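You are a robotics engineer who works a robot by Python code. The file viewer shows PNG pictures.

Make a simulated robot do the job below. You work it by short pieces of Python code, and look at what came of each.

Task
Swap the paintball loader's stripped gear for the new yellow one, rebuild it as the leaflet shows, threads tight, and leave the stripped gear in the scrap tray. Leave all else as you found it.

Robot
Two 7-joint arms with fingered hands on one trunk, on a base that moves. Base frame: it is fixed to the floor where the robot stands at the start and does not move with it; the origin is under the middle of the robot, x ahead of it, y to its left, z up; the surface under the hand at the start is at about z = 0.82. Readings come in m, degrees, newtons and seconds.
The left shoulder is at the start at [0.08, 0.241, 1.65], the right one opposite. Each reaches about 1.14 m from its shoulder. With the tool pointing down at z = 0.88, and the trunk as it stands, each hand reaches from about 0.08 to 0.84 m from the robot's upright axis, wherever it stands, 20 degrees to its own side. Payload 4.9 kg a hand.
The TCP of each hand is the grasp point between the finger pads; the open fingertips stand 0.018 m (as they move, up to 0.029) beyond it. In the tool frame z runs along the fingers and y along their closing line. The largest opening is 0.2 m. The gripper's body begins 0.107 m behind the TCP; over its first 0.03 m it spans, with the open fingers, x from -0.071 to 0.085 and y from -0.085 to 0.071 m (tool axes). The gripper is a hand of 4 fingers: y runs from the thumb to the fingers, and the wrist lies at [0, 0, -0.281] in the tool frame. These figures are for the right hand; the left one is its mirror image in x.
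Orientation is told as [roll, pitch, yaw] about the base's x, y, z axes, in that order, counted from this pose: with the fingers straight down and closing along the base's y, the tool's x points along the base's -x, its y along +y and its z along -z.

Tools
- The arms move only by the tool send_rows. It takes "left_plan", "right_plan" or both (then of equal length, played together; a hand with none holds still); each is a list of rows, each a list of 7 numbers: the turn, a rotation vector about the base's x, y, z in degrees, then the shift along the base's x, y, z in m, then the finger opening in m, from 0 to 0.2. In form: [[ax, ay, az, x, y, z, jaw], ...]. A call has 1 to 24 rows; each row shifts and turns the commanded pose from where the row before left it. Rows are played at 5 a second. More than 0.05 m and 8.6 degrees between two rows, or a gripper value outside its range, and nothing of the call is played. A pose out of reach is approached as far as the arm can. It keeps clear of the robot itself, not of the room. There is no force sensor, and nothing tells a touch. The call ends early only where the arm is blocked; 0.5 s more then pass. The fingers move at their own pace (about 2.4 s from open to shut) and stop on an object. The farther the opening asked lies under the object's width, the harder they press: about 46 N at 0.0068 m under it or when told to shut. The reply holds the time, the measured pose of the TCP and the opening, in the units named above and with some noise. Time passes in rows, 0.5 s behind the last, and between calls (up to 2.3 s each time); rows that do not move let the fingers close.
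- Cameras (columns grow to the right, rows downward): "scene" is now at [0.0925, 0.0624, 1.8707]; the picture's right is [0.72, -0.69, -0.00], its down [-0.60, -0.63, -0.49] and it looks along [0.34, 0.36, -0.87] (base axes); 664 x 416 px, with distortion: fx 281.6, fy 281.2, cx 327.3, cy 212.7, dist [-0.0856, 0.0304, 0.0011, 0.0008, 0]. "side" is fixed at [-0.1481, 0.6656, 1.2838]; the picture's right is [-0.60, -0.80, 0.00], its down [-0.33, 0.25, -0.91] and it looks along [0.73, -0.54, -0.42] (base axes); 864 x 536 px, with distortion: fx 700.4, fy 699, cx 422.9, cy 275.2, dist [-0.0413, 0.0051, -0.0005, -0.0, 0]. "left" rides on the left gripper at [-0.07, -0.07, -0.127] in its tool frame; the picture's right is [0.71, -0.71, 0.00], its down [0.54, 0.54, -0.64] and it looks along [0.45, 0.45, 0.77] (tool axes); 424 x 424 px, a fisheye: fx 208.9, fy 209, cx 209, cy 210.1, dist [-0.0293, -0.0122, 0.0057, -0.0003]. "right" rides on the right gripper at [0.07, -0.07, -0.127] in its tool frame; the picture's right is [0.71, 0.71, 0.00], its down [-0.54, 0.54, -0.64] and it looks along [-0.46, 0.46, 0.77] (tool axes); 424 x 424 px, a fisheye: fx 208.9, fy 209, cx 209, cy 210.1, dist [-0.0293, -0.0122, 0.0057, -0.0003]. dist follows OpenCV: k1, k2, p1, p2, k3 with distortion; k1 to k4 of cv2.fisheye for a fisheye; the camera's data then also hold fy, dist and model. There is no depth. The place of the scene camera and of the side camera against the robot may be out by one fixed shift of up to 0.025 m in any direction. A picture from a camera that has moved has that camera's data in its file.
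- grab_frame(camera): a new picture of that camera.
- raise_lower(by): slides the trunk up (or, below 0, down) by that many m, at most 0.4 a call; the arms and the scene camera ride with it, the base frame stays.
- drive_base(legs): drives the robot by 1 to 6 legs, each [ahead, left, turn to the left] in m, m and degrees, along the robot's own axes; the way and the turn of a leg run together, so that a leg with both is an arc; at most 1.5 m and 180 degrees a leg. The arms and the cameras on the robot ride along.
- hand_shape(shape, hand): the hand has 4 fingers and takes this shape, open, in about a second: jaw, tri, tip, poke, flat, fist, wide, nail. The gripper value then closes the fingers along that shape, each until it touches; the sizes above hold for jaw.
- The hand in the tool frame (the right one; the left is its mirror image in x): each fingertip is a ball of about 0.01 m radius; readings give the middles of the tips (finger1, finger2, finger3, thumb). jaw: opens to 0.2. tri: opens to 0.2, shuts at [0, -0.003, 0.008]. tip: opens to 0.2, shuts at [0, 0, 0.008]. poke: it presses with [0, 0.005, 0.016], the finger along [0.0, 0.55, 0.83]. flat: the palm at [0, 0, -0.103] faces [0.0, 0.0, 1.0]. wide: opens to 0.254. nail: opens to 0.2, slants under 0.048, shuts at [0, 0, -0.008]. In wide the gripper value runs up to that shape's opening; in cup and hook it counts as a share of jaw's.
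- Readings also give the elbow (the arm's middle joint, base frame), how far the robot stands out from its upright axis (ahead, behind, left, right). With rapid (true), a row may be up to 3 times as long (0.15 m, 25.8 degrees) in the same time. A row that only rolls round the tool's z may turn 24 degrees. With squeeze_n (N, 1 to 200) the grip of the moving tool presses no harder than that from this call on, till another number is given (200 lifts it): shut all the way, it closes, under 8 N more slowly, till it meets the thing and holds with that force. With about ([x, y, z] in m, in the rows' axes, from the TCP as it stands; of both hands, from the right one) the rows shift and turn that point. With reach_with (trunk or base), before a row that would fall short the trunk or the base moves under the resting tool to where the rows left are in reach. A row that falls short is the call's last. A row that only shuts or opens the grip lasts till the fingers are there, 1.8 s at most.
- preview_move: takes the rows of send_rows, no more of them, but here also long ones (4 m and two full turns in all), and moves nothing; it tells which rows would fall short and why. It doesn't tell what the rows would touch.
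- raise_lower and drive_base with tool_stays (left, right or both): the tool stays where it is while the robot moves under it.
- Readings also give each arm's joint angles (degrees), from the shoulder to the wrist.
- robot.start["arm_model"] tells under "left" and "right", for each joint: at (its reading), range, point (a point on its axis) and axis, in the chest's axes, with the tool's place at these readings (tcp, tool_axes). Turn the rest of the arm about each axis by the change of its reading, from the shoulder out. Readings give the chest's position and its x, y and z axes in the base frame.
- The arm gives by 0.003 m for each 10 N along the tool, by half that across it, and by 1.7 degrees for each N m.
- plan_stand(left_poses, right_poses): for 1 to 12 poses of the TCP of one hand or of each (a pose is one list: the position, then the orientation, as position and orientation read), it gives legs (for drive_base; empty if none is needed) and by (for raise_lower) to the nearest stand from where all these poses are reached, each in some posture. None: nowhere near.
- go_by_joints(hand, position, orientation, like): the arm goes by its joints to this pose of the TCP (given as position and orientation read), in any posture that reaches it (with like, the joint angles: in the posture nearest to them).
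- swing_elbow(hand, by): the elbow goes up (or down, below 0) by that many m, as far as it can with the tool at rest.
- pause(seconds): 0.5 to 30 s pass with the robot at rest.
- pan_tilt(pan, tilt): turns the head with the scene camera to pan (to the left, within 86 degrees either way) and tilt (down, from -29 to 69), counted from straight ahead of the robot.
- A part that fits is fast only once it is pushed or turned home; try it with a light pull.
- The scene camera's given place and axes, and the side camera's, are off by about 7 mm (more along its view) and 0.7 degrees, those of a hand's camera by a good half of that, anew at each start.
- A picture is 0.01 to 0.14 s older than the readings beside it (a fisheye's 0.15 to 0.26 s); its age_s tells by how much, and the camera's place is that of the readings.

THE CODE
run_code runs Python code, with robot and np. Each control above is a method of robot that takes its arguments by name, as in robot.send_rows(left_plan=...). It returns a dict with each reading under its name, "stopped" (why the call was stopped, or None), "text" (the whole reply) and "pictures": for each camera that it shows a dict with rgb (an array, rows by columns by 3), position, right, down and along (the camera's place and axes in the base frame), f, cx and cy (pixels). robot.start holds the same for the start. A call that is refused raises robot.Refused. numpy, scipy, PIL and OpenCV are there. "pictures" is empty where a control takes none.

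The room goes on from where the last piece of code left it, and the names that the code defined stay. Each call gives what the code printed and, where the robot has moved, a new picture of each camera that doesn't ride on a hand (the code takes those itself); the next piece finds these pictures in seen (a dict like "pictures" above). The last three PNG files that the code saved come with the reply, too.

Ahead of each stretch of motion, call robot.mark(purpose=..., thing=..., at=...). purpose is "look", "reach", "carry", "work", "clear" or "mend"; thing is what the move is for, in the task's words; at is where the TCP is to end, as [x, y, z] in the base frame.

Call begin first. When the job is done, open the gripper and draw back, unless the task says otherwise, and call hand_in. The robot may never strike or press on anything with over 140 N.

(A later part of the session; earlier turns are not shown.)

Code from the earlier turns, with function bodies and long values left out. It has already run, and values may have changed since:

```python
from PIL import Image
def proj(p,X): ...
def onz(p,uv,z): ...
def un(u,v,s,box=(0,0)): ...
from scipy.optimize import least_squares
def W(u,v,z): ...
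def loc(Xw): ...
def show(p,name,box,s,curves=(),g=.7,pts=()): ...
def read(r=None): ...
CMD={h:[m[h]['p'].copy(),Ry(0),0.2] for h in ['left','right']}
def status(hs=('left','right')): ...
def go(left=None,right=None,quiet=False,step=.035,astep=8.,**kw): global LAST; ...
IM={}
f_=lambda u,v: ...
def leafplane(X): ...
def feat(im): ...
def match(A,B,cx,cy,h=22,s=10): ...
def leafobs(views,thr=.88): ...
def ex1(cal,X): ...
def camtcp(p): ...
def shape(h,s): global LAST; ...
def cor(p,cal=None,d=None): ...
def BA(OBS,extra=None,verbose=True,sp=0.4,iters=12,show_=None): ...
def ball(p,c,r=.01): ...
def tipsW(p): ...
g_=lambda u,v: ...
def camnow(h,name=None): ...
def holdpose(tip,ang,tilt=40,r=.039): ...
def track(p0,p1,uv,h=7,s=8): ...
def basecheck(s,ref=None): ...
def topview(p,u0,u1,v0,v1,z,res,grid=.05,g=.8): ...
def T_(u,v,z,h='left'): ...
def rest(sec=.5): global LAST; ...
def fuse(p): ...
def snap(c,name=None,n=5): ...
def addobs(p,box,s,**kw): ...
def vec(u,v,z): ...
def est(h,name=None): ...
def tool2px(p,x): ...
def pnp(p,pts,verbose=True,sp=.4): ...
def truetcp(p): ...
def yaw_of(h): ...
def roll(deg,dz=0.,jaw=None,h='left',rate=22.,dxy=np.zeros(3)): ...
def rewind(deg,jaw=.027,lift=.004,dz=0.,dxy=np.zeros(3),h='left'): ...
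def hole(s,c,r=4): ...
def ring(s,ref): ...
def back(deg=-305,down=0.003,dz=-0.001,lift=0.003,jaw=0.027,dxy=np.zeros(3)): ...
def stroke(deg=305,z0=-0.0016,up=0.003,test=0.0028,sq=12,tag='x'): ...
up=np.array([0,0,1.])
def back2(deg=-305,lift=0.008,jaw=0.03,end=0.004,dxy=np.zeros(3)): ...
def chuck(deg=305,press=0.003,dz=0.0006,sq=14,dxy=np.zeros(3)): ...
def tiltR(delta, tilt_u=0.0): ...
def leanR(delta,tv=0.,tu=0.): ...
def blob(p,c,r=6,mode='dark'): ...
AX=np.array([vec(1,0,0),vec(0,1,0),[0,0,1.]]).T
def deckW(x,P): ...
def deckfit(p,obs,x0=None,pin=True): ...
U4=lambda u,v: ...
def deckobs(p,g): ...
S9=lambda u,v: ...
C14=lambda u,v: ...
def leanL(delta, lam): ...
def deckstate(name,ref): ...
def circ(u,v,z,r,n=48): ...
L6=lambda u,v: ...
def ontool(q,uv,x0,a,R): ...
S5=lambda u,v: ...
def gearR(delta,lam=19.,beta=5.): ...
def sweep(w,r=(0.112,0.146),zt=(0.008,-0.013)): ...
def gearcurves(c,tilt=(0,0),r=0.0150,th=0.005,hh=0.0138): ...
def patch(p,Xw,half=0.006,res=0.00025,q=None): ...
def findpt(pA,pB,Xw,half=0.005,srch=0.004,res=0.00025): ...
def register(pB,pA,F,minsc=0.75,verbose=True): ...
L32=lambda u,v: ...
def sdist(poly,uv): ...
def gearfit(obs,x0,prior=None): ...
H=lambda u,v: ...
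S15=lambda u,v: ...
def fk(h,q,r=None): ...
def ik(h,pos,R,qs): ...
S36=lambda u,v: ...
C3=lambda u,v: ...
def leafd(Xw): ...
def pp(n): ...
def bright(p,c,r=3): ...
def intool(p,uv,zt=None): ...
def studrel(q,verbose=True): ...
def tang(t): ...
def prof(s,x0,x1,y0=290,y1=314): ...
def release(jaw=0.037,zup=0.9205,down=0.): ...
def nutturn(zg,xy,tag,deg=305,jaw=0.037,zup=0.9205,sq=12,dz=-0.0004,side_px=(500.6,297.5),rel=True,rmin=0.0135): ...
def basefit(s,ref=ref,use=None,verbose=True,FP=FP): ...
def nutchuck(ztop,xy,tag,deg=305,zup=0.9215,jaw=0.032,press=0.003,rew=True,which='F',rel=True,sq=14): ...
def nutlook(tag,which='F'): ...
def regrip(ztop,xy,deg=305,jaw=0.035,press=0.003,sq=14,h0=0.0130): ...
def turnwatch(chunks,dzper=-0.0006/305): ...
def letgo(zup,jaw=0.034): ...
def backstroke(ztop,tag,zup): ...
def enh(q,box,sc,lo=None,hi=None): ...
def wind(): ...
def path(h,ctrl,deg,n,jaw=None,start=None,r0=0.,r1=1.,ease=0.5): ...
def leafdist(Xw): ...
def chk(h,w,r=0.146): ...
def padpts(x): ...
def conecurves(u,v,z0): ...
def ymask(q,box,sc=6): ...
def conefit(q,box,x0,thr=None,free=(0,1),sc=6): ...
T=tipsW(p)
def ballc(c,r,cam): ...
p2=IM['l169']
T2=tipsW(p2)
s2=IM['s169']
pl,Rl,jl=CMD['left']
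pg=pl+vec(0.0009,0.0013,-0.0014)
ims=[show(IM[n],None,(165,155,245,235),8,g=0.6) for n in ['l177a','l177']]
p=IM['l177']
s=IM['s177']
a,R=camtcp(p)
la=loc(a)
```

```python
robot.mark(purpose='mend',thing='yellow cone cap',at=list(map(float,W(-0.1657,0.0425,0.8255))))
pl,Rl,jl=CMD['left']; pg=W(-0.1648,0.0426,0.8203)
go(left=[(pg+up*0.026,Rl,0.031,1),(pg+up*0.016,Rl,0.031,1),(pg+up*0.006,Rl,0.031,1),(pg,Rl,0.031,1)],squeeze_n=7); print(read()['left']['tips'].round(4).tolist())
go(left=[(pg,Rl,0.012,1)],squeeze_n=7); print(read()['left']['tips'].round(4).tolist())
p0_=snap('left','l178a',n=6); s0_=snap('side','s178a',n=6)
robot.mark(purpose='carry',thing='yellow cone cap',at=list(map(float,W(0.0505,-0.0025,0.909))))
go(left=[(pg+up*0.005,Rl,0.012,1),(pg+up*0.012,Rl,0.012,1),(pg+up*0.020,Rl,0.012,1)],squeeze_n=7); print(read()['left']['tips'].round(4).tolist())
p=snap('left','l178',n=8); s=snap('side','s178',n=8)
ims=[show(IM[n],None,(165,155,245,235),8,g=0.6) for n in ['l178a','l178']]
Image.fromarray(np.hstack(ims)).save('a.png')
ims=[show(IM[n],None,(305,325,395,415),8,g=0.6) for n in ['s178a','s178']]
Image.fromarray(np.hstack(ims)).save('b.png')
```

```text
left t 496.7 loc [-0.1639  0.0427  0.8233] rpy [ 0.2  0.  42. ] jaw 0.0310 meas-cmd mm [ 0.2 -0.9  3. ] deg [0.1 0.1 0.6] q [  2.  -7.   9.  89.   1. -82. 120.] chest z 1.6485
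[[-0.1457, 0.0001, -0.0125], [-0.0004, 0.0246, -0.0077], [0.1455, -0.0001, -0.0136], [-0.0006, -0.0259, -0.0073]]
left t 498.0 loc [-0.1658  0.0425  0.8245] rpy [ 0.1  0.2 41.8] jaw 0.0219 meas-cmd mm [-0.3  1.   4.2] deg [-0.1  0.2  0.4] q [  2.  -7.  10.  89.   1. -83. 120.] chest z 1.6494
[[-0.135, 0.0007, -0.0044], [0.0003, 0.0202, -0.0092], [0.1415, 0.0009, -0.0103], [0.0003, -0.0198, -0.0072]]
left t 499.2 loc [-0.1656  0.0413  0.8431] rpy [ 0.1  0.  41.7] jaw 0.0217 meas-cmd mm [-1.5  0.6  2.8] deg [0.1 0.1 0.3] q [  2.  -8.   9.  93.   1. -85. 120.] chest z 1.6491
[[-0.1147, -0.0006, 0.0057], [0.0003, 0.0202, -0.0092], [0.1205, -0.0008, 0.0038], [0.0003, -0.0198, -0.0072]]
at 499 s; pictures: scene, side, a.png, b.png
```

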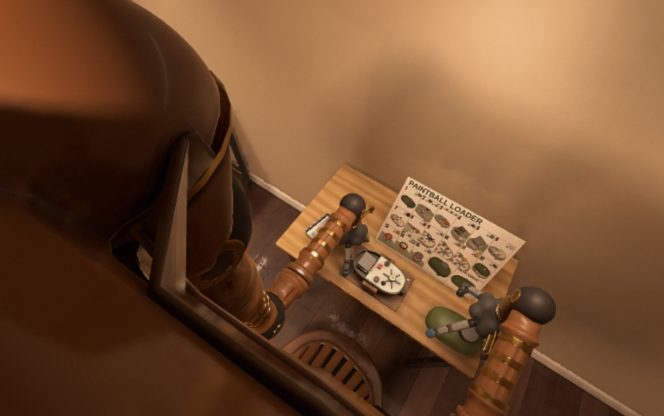

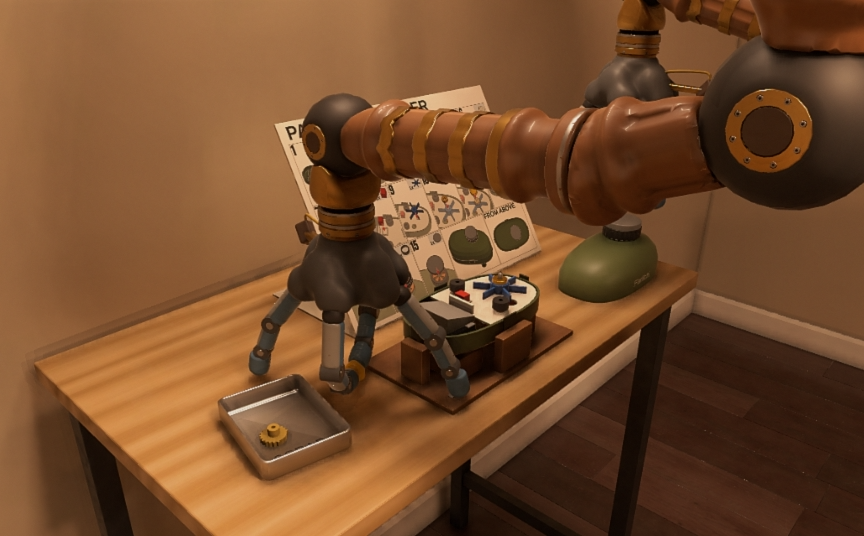

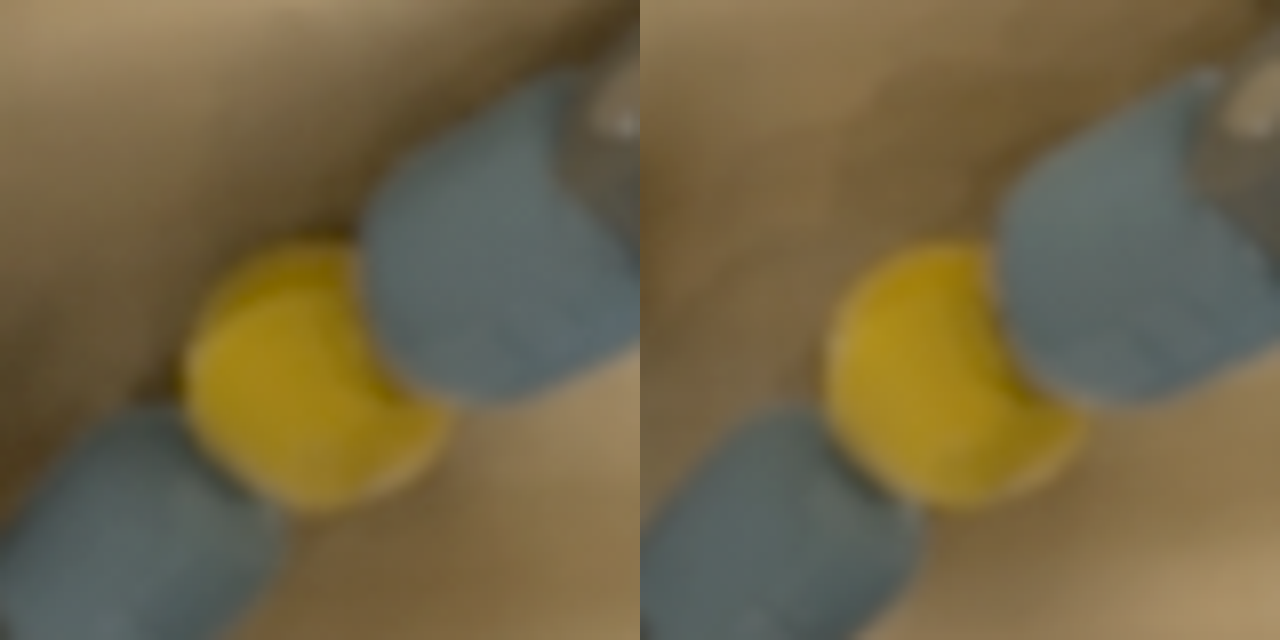

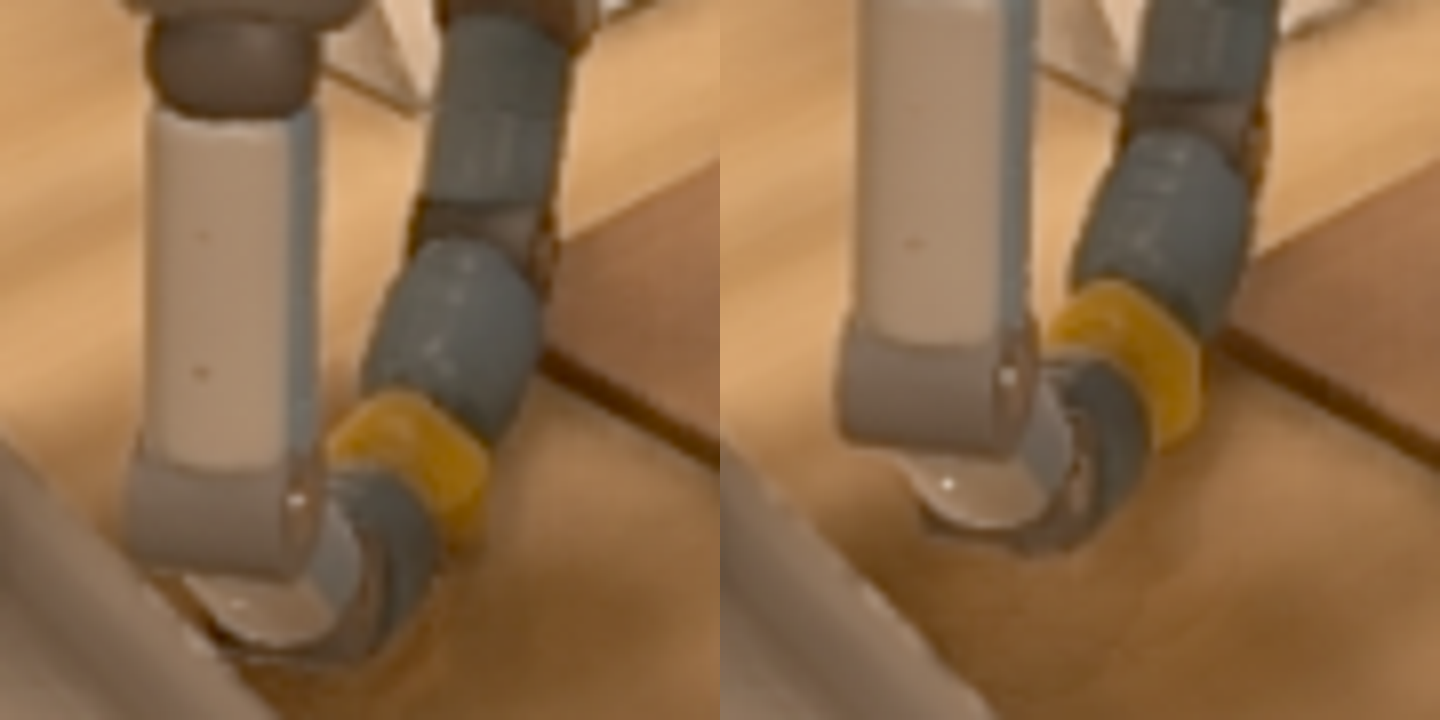

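```python
w=path('left',[W(-0.166,0.04,0.97),W(-0.13,0.0,0.985),W(0.0502,-0.0028,0.985),W(0.0502,-0.0028,0.9275)],-61,16,r0=0.25,r1=0.95,ease=0.7)
rows=chk('left',w,r=0.125); print([loc(a[0]).round(3).tolist() for a in w]); sweep(w[2:10])
go(left=w,squeeze_n=7); print(read()['left']['tips'].round(4).tolist())
p=snap('left','l179',n=12); s=snap('side','s179',n=12); a,R=camtcp(p); la=loc(a); print(la)
show(p,'a.png',(160,140,250,240),10,g=0.6,curves=conecurves(la[0],la[1],la[2]-0.0025))
show(s,'b.png',(475,240,527,296),17,g=0.6,curves=conecurves(la[0],la[1],la[2]-0.0025))
```

```text
rows 16 max step 0.027 deg 5.4
leaf clearance [np.float64(0.064), np.float64(0.069), np.float64(0.077), np.float64(0.086), np.float64(0.096), np.float64(0.092), np.float64(0.072), np.float64(0.058), np.float64(0.059), np.float64(0.062), np.float64(0.064), np.float64(0.065), np.float64(0.065), np.float64(0.064), np.float64(0.064), np.float64(0.06)]
[[-0.165, 0.042, 0.849], [-0.165, 0.042, 0.862], [-0.163, 0.04, 0.88], [-0.16, 0.038, 0.9], [-0.153, 0.033, 0.922], [-0.139, 0.027, 0.942], [-0.119, 0.02, 0.958], [-0.094, 0.014, 0.967], [-0.067, 0.008, 0.971], [-0.041, 0.004, 0.971], [-0.016, 0.002, 0.969], [0.007, -0.001, 0.964], [0.027, -0.002, 0.957], [0.041, -0.003, 0.947], [0.049, -0.003, 0.936], [0.05, -0.003, 0.928]]
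[-0.163  0.04   0.88 ] [[-0.106, -0.056, 0.872], [-0.221, 0.136, 0.872]]
[-0.16   0.038  0.9  ] [[-0.103, -0.058, 0.892], [-0.218, 0.134, 0.892]]
[-0.153  0.033  0.922] [[-0.105, -0.068, 0.914], [-0.201, 0.134, 0.914]]
[-0.139  0.027  0.942] [[-0.101, -0.078, 0.934], [-0.178, 0.132, 0.934]]
[-0.119  0.02   0.958] [[-0.09, -0.088, 0.95], [-0.147, 0.128, 0.95]]
[-0.094  0.014  0.967] [[-0.076, -0.097, 0.959], [-0.112, 0.124, 0.959]]
[-0.067  0.008  0.971] [[-0.06, -0.103, 0.963], [-0.074, 0.12, 0.963]]
[-0.041  0.004  0.971] [[-0.044, -0.107, 0.963], [-0.037, 0.116, 0.963]]
left t 502.8 loc [ 0.0502 -0.003   0.9295] rpy [  0.1   0.2 -19.1] jaw 0.0216 meas-cmd mm [-0.2 -0.1  2. ] deg [0.2 0.2 0.5] q [-14.  -8.  -5. 105.  -1. -97.  89.] chest z 1.6503
[[-0.1147, -0.0006, 0.0057], [0.0003, 0.0202, -0.0092], [0.1169, 0.0005, 0.0068], [0.0003, -0.0198, -0.0072]]
[ 0.0496 -0.0032  0.9295]
at 503 s; pictures: scene, side, a.png, b.png
```

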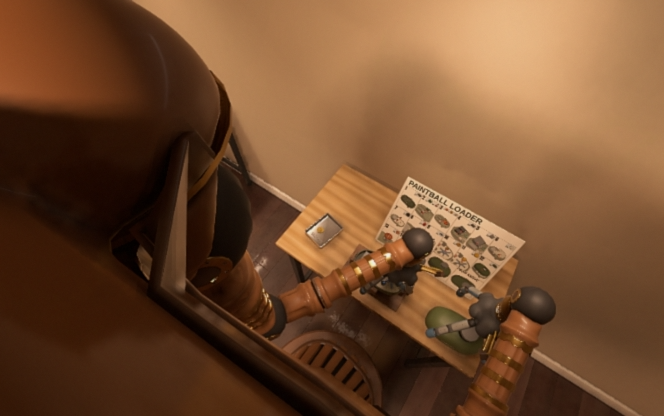

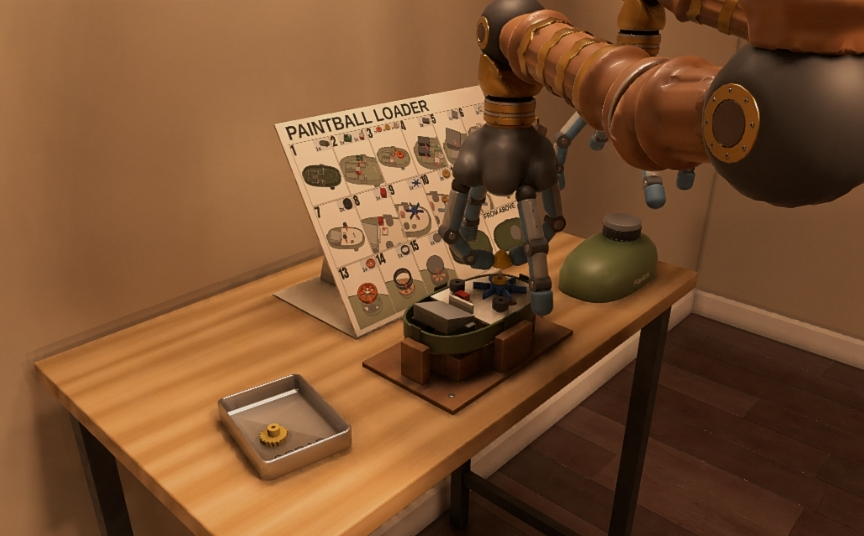

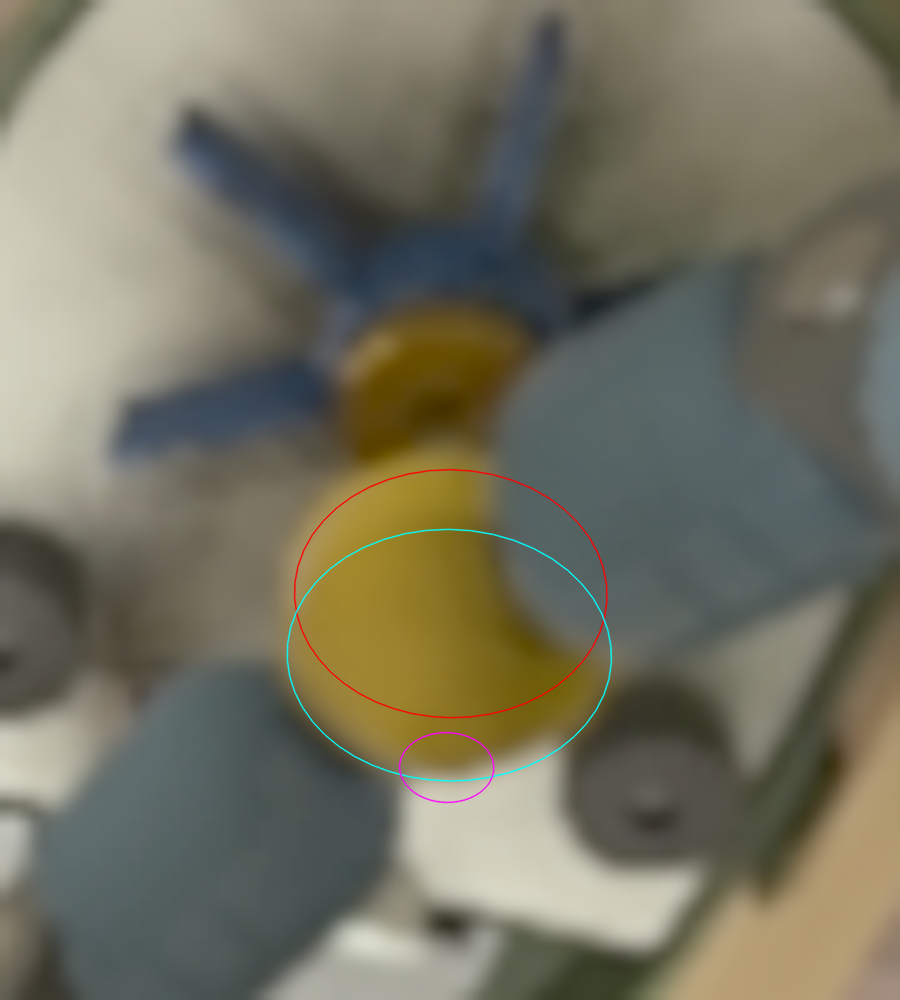

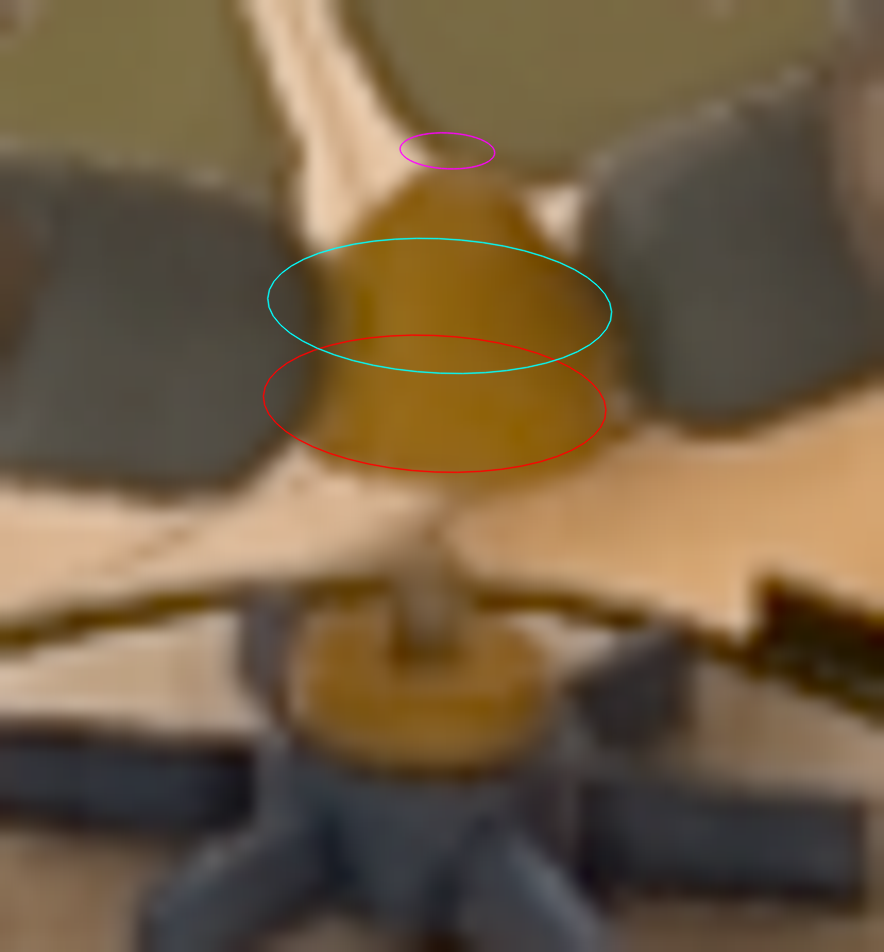

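```python
p=IM['l179']; s=IM['s179']; cp=cor(p); cs=cor(s); a,R=camtcp(p)
# shaft top in this picture, carried over from l174 (same view) by the washer and blade tips
q=IM['l174']; cq=cor(q)
st=np.array(un(990-660,362,5.5,(145,125))); S174=loc(onz(cq,st,0.912)); print('shaft top in l174',S174,'tcp174',loc(camtcp(q)[0]))
ds=[]
for P in [(0.051+0.031*np.cos(t_),-0.002+0.031*np.sin(t_),0.899) for t_ in np.radians([0,60,120])]+[(0.0105,0.0365,0.902),(0.0085,-0.037,0.902),(0.058,0.001,0.9045)]:
    Xw=W(*P); uv,sc=findpt(q,p,Xw,half=0.006)
    if uv is not None: d=loc(onz(cp,uv,P[2]))-np.array(P); print(np.round(P,3),round(sc,2),(d[:2]*1e3).round(1)); ds.append(d[:2]) if sc>0.85 else None
S=S174[:2]+np.median(ds,0); print('shaft',S,'rel tcp',((S-loc(a)[:2])*1e3).round(1))
print('washer centre',loc(onz(cp,np.array(un(437,402,10,(160,140))),0.9045)))
for n in ['l171','l172','l173','l174a']: print(n,loc(camtcp(IM[n])[0]))
print('shaft top in l173',(intool(IM['l173'],np.array(un(968-630,426,7,(155,145))),camtcp(IM['l173'])[0][2]-0.912)*1e3).round(1))
show(s,'b.png',(475,240,527,296),17,g=0.9)
```

```text
shaft top in l174 [ 0.0507 -0.0029  0.912 ] tcp174 [ 0.0493 -0.0035  0.9252]
[ 0.082 -0.002  0.899] 0.86 [0.1 1.5]
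[0.066 0.025 0.899] 0.99 [1.9 0.7]
[0.036 0.025 0.899] 0.98 [2.6 0.9]
[0.01  0.036 0.902] 0.98 [2.9 0.6]
[ 0.008 -0.037  0.902] 0.97 [2.9 2. ]
[0.058 0.001 0.904] 0.95 [2.3 1.3]
shaft [ 0.0531 -0.0019] rel tcp [3.6 1.4]
washer centre [ 0.0538 -0.0005  0.9045]
l171 [ 0.0507 -0.0028  0.9242]
l172 [ 0.0504 -0.0036  0.918 ]
l173 [ 0.0494 -0.0037  0.9056]
l174a [ 0.0499 -0.0029  0.8992]
shaft top in l173 [-1.5  0.2 -6.4]
at 503 s; pictures: b.png
```

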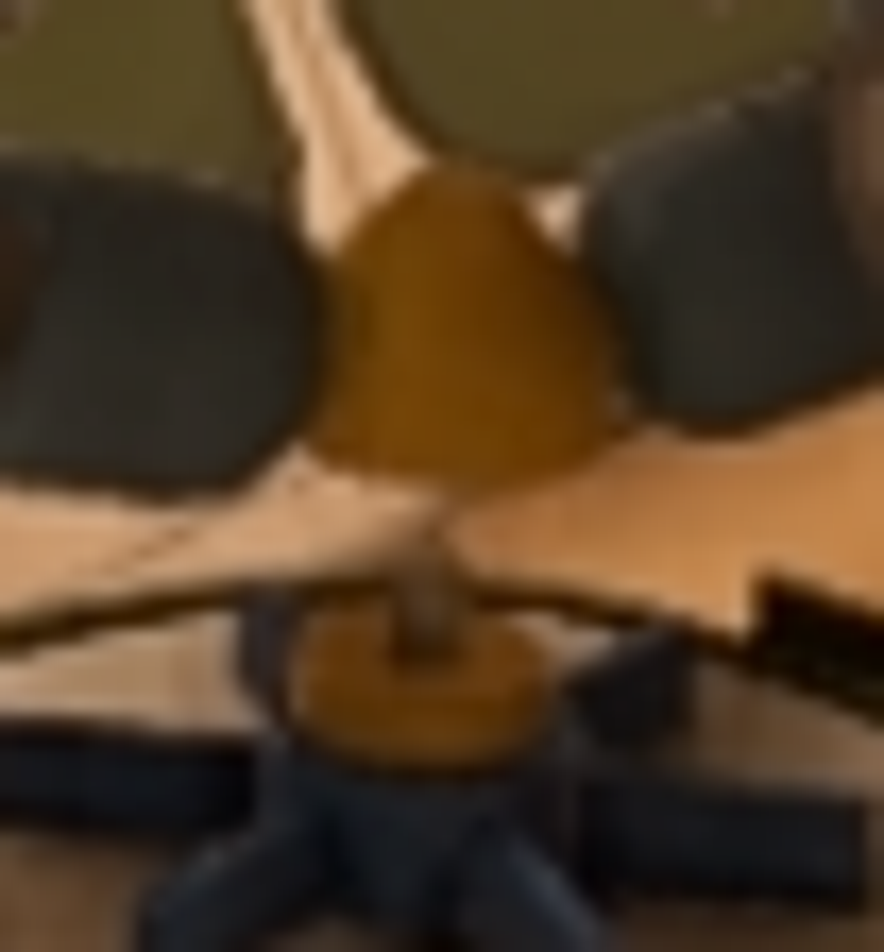

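```python
def relreg(pA,pB,feats,half=0.007,srch=0.006,minsc=0.85,rot=0.004):
    A=dict(pA); A.pop('d',None); B=dict(pB); B.pop('d',None); pts=[]
    for P in feats:
        Xw=W(*P)
        try: uv,sc=findpt(A,B,Xw,half=half,srch=srch)
        except Exception as e: continue
        if uv is not None and sc>minsc: pts.append((Xw,uv,P,sc))
    f=lambda d:np.r_[np.concatenate([(proj(cor(B,None,d),Xw)-uv)/.3 for Xw,uv,_,_ in pts]),d[:3]/.01,d[3:]/rot]
    r=least_squares(f,np.zeros(6),x_scale=.001,loss='soft_l1'); B['d']=r.x
    print('n',len(pts),'d',(AX.T@r.x[:3]*1e3).round(1),np.degrees(r.x[3:]).round(2),'res',np.linalg.norm(r.fun[:-6].reshape(-1,2)*.3,axis=1).round(1),'tcp',loc(truetcp(B)[0]))
    return B
feats=[(0.051+0.033*np.cos(t_),-0.002+0.033*np.sin(t_),0.897) for t_ in np.radians([0,60,120])]+[(0.0105,0.0365,0.900),(0.0085,-0.037,0.900),(0.060,0.0,0.903),(0.102,0.0,0.890),(0.03,0.066,0.873),(-0.027,-0.052,0.888),(-0.027,0.052,0.888),(-0.075,-0.025,0.905),(0.112,0.018,0.873),(0.124,0.072,0.826),(0.11,0.055,0.826),(0.124,-0.072,0.826),(0.011,-0.056,0.8925)]
for n in ['l179','l171','l172','l173']:
    print(n,loc(camtcp(IM[n])[0])); B=relreg(IM['l174'],IM[n],feats if n=='l179' else feats[3:5]+feats[6:])
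for n in ['s174','s179','s171','s172']:
    print(n,'body',track(IM['s174'],IM[n],(505,190),h=9,s=8),track(IM['s174'],IM[n],(512,120),h=9,s=8),track(IM['s174'],IM[n],(536,195),h=7,s=8))
show(IM['l179'],'a.png',(90,60,330,300),4,g=0.6,pts=[W(*P) for P in feats])
```

```text
l179 [ 0.0496 -0.0032  0.9295]
n 16 d [-0.3 -1.   2.3] [ 0.14  0.02 -0.01] res [0.7 0.2 0.  0.3 0.2 0.2 0.1 0.1 0.3 0.3 0.4 0.2 0.2 0.1 0.1 0.4] tcp [ 0.0489 -0.0042  0.932 ]
l171 [ 0.0507 -0.0028  0.9242]
n 12 d [-0.3 -1.8  0.6] [-0.02  0.08 -0.5 ] res [0.2 0.1 0.2 0.2 0.1 0.2 0.  0.2 0.2 0.  0.1 0.1] tcp [ 0.0501 -0.0039  0.9248]
l172 [ 0.0504 -0.0036  0.918 ]
n 12 d [-0.5 -0.3  2.6] [ 0.01  0.06 -0.07] res [0.2 0.1 0.1 0.4 0.1 0.1 0.3 0.3 0.2 0.  0.3 0.4] tcp [ 0.0499 -0.0039  0.9207]
l173 [ 0.0494 -0.0037  0.9056]
n 12 d [ 0.6 -1.2  2.4] [ 0.02 -0.1  -0.11] res [0.6 0.2 1.5 0.4 0.2 0.4 1.3 0.4 0.3 0.1 0.2 0.4] tcp [ 0.0499 -0.0046  0.908 ]
s174 body ([-0.0, 0.009999999776482582], 1.0) ([-0.0, 0.0], 1.0) ([-0.0, 0.0], 1.0)
s179 body ([-0.019999999552965164, -3.930000066757202], 0.97) ([0.5899999737739563, -4.389999866485596], 0.86) ([-0.05999999865889549, -2.930000066757202], 0.88)
s171 body ([-0.12999999523162842, 0.5099999904632568], 0.99) ([-0.49000000953674316, 0.5899999737739563], 0.92) ([-0.2199999988079071, 1.5700000524520874], 0.89)
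s172 body ([-0.4399999976158142, 4.96999979019165], 0.97) ([-1.0499999523162842, 5.510000228881836], 0.94) ([-0.5600000023841858, 5.929999828338623], 0.9)
at 503 s; pictures: a.png
```

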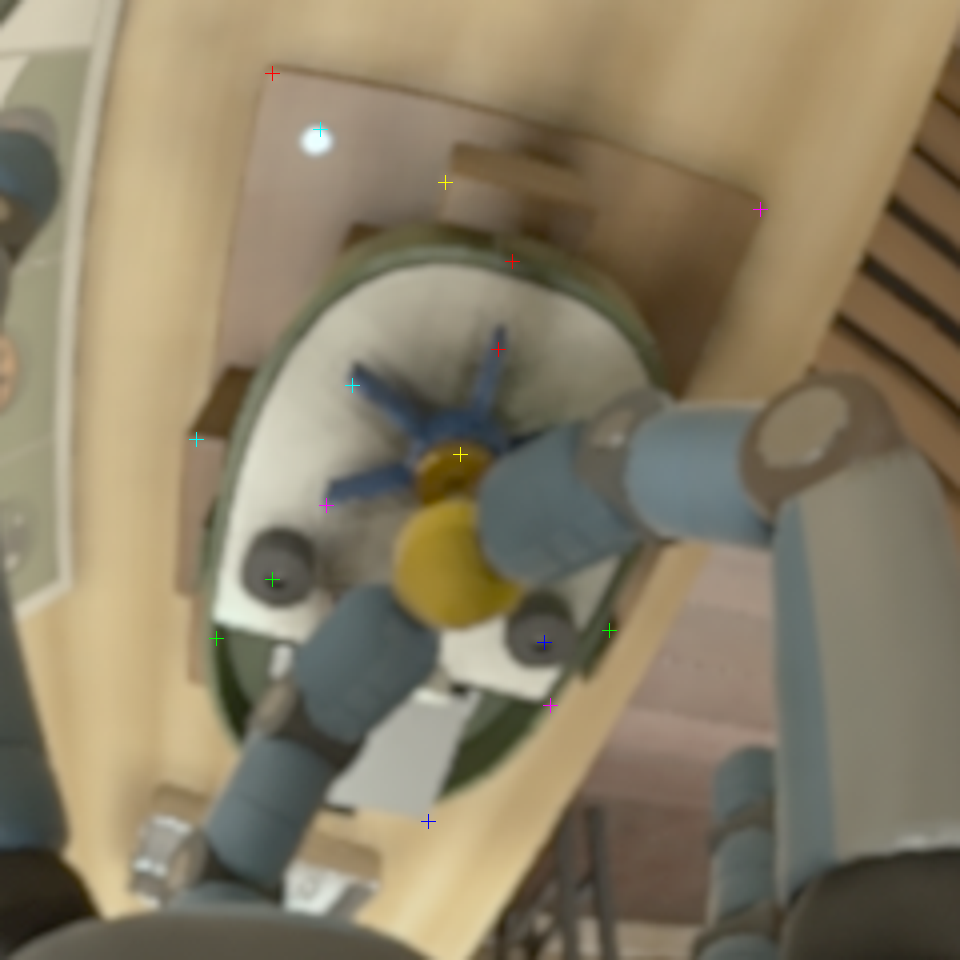

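```python
pl,Rl,jl=CMD['left']; d=vec(-0.0008,0.0010,0)
go(left=[(pl+d-up*0.005,Rl,jl,1),(pl+d-up*0.009,Rl,jl,1),(pl+d-up*0.0112,Rl,jl,1)],squeeze_n=7); print(read()['left']['tips'].round(4).tolist())
p=snap('left','l180',n=12); s=snap('side','s180',n=12); r=snap('right','r180',n=10); print(loc(camtcp(p)[0]))
B=relreg(IM['l174'],p,feats)
show(p,'a.png',(160,140,250,240),10,g=0.6)
show(s,'b.png',(475,245,527,296),17,g=0.7)
uv=proj(cor(r),W(0.05,-0.002,0.915)); print(uv)
show(r,'c.png',(330,120,424,240),8,g=0.6,pts=[W(0.05,-0.002,0.915)])
```

```text
left t 503.9 loc [ 0.0493 -0.0016  0.9181] rpy [  0.1   0.1 -19. ] jaw 0.0204 meas-cmd mm [0.2 0.2 1.8] deg [0.1 0.1 0.6] q [-13.  -8.  -5. 103.  -1. -96.  89.] chest z 1.6504
[[-0.1147, -0.0006, 0.0057], [-0.0005, 0.0203, -0.0068], [0.1169, 0.0005, 0.0068], [-0.0005, -0.0191, -0.0089]]
[ 0.0491 -0.0024  0.9178]
n 15 d [-0.4 -1.   0.8] [ 0.12 -0.02 -0.11] res [0.5 0.3 0.2 0.2 0.5 1.7 0.2 0.1 0.1 0.6 0.3 0.5 0.1 0.1 0.6] tcp [ 0.0484 -0.0032  0.9188]
[387.1013 182.0573]
at 504 s; pictures: scene, side, a.png, b.png, c.png
```

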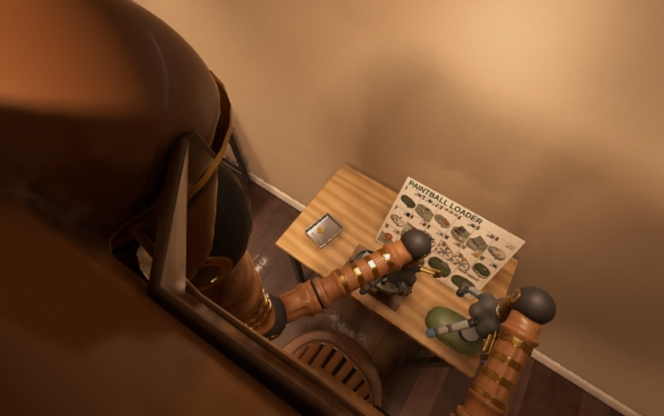

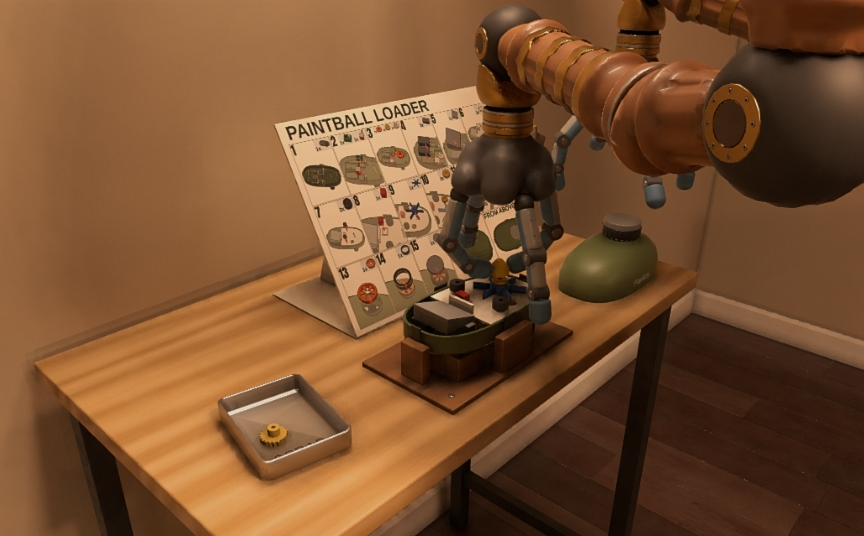

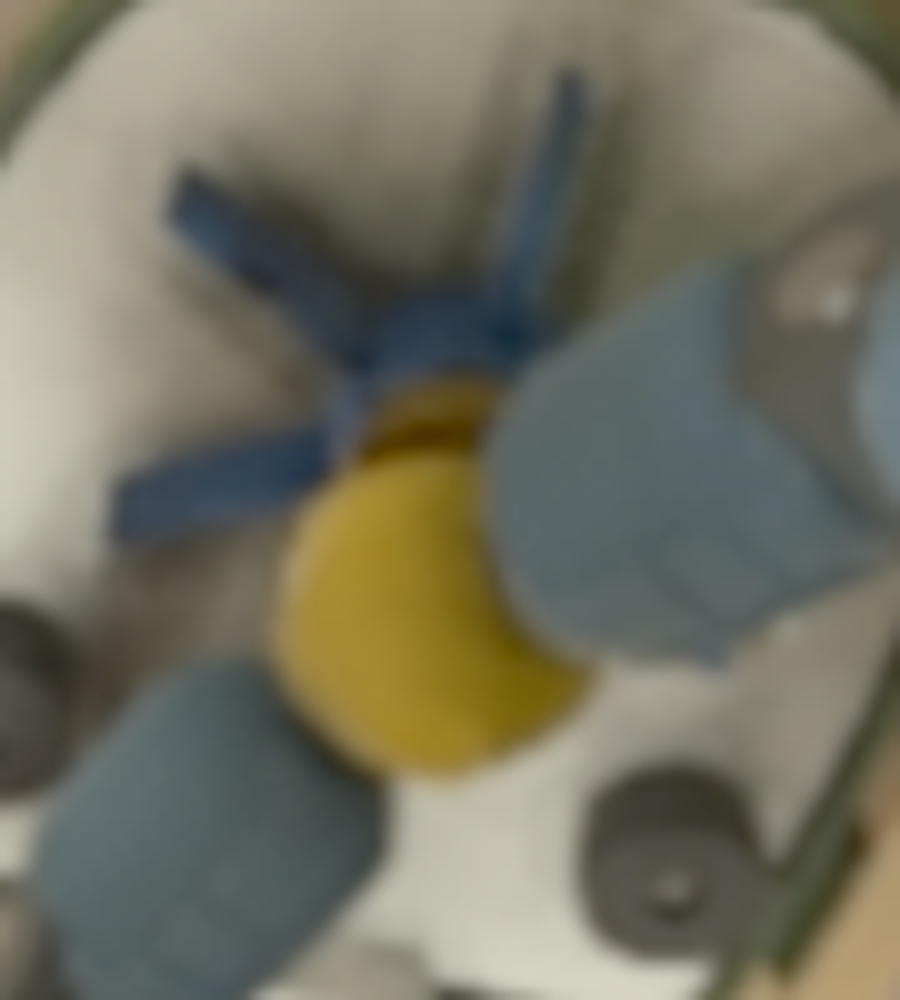

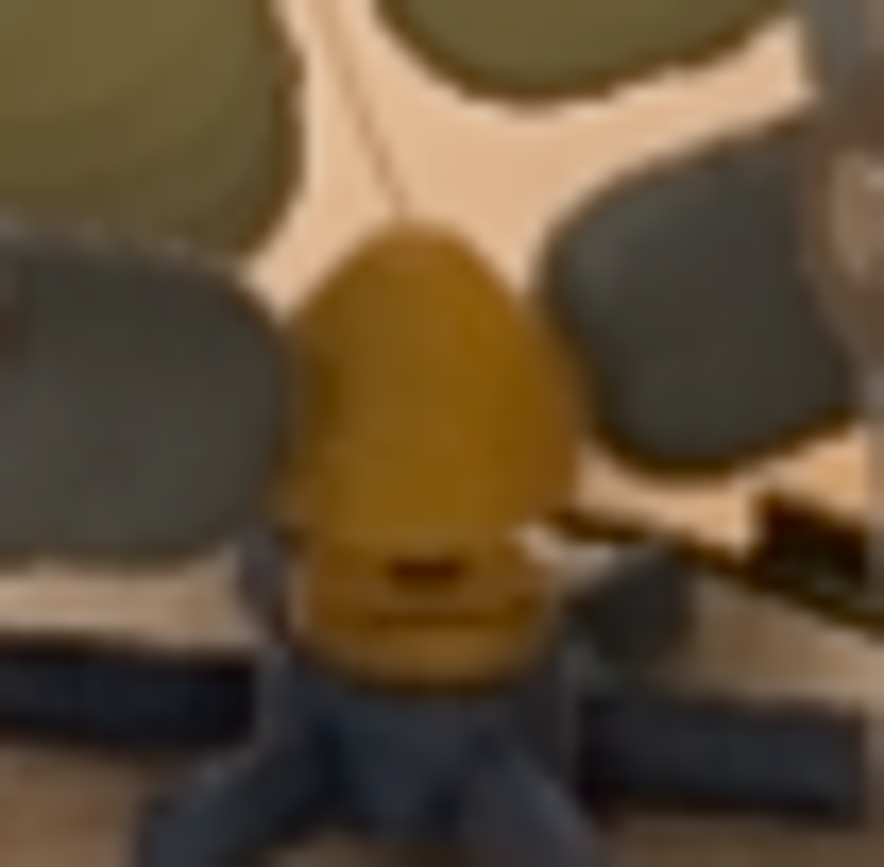

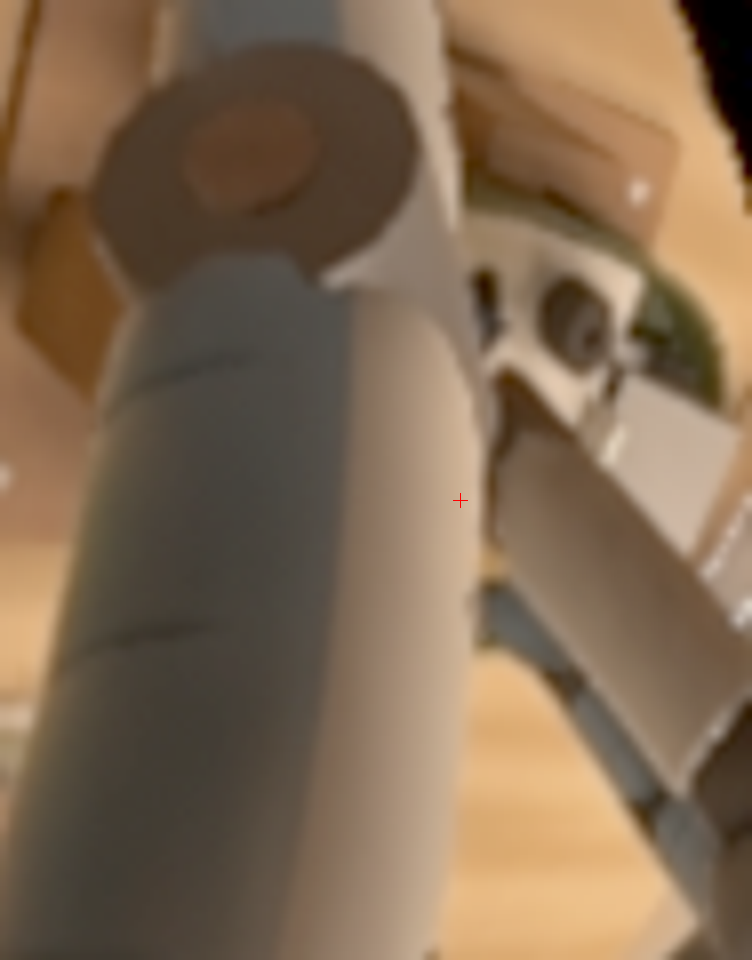

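```python
pl,Rl,jl=CMD['left']; d=vec(0.0007,-0.0003,0)
go(left=[(pl+d-up*0.001,Rl,jl,1),(pl+d-up*0.003,Rl,jl,1),(pl+d-up*0.005,Rl,jl,1)],squeeze_n=7); print(read()['left']['tips'].round(4).tolist())
p=snap('left','l181',n=10); s=snap('side','s181',n=10); print(loc(camtcp(p)[0]))
B=relreg(IM['l174'],p,feats)
ims=[show(IM[n],None,(170,160,240,230),9,g=0.6) for n in ['l180','l181']]
Image.fromarray(np.hstack(ims)).save('a.png')
ims=[show(IM[n],None,(475,245,527,296),12,g=0.7) for n in ['s180','s181','s9']]
Image.fromarray(np.hstack(ims)).save('b.png')
```

```text
left t 505.0 loc [ 0.051  -0.0026  0.9125] rpy [  0.1   0.  -19. ] jaw 0.0206 meas-cmd mm [-0.4 -1.   1.2] deg [ 0.1 -0.   0.6] q [-13.  -8.  -5. 102.  -1. -95.  90.] chest z 1.6503
[[-0.1147, -0.0006, 0.0057], [-0.0002, 0.0201, -0.0071], [0.1169, 0.0005, 0.0068], [-0.0005, -0.0191, -0.0089]]
[ 0.05   -0.0027  0.9123]
n 15 d [-0.3 -1.2  0.7] [ 0.   -0.03 -0.07] res [0.3 0.2 0.2 0.5 0.4 0.7 0.4 0.  0.3 1.  0.1 0.4 0.1 0.1 0.3] tcp [ 0.0497 -0.0037  0.913 ]
at 505 s; pictures: scene, side, a.png, b.png
```

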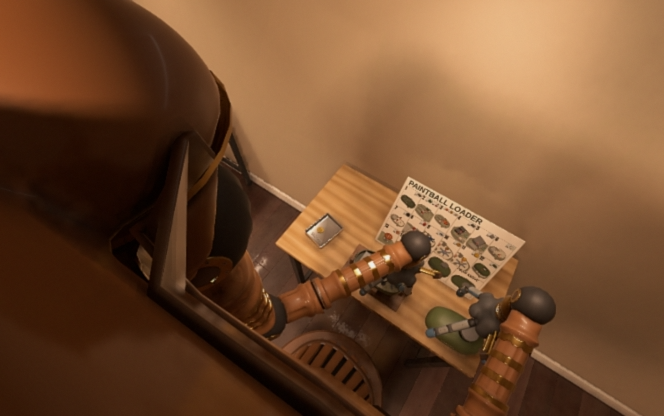

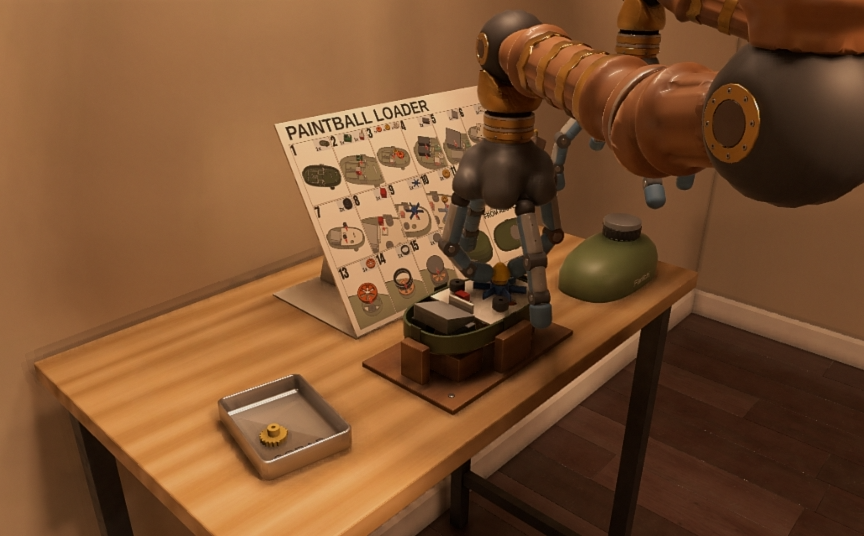

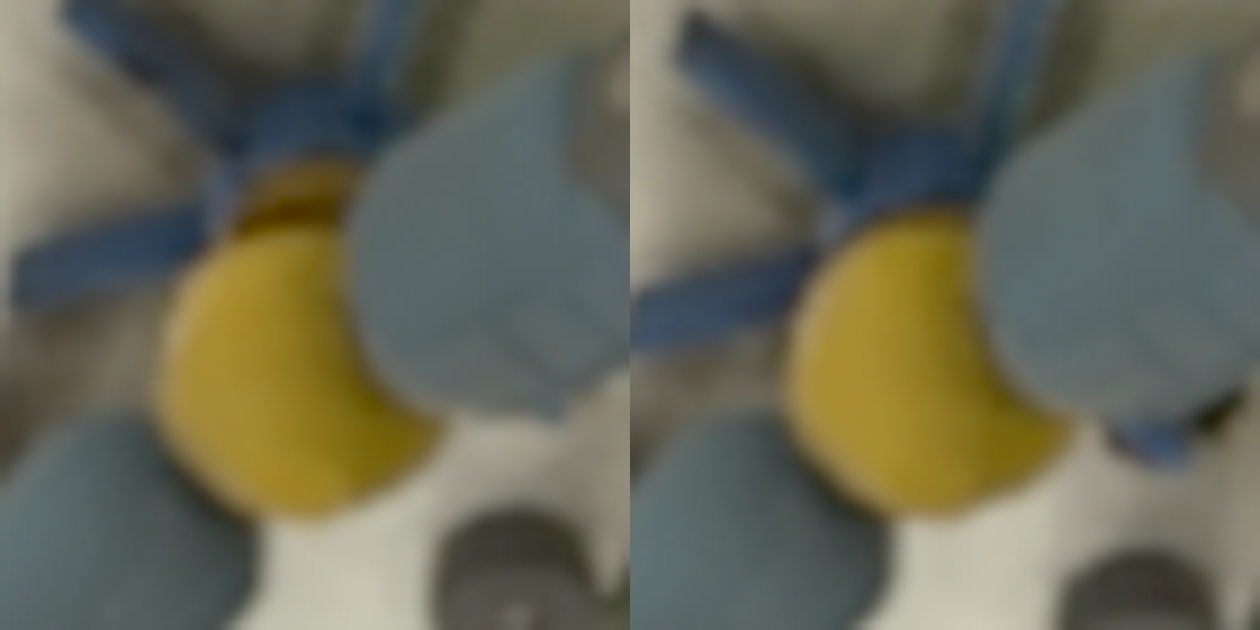

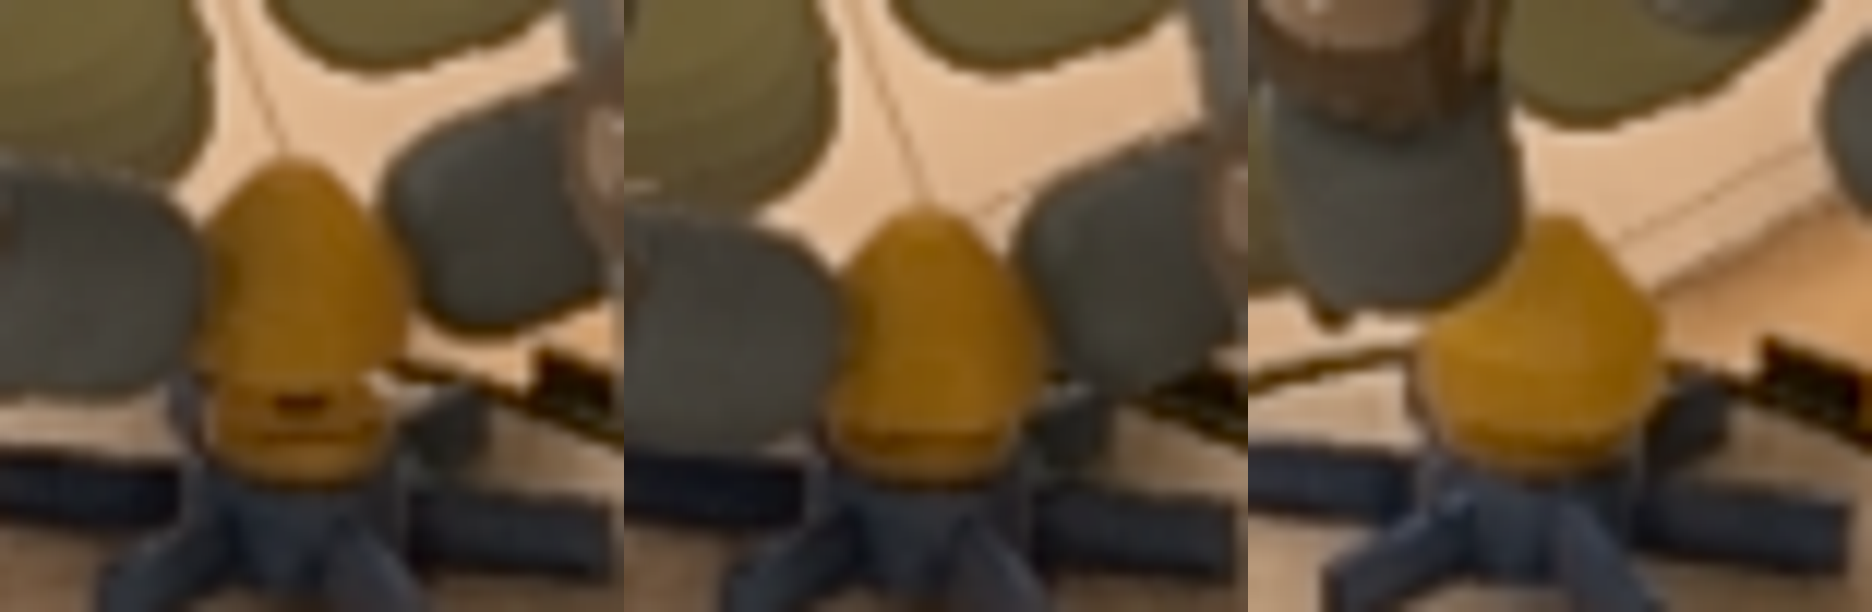

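```python
robot.mark(purpose='work',thing='yellow cone cap',at=list(map(float,W(0.0502,-0.0024,0.9105))))
pl,Rl,jl=CMD['left']; print(loc(pl))
go(left=[(pl-up*0.002,Rl,0.008,1),(pl-up*0.005,Rl,0.008,1),(pl-up*0.008,Rl,0.008,1),(pl-up*0.008,Rl,0.008,1)],squeeze_n=22); print(read()['left']['tips'].round(4).tolist())
p=snap('left','l182',n=8); s=snap('side','s182',n=10); print(loc(camtcp(p)[0]))
ims=[show(IM[n],None,(475,245,527,296),12,g=0.7) for n in ['s181','s182','s9']]
Image.fromarray(np.hstack(ims)).save('b.png')
ims=[show(IM[n],None,(170,160,240,230),9,g=0.6) for n in ['l181','l182']]
Image.fromarray(np.hstack(ims)).save('a.png')
print(track(IM['s181'],s,(500,263),h=3,s=4),track(IM['s181'],s,(500,299),h=4,s=4),track(IM['s181'],s,(424,332),h=4,s=4))
```

```text
[ 0.0501 -0.0021  0.9113]
left t 505.9 loc [ 0.0502 -0.0016  0.9098] rpy [  0.3  -0.1 -19.1] jaw 0.0192 meas-cmd mm [0.5 0.  6.5] deg [ 0.2 -0.2  0.5] q [-13.  -7.  -5. 102.  -1. -94.  89.] chest z 1.6494
[[-0.1159, -0.0007, 0.0061], [0.0006, 0.0181, -0.0092], [0.1175, -0.0003, 0.0063], [-0.0006, -0.0184, -0.0094]]
[ 0.0495 -0.0026  0.9096]
([0.03999999910593033, 0.75], 0.99) ([0.07000000029802322, -0.05999999865889549], 0.99) ([0.23999999463558197, -0.0], 0.99)
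at 506 s; pictures: scene, side, b.png, a.png
```

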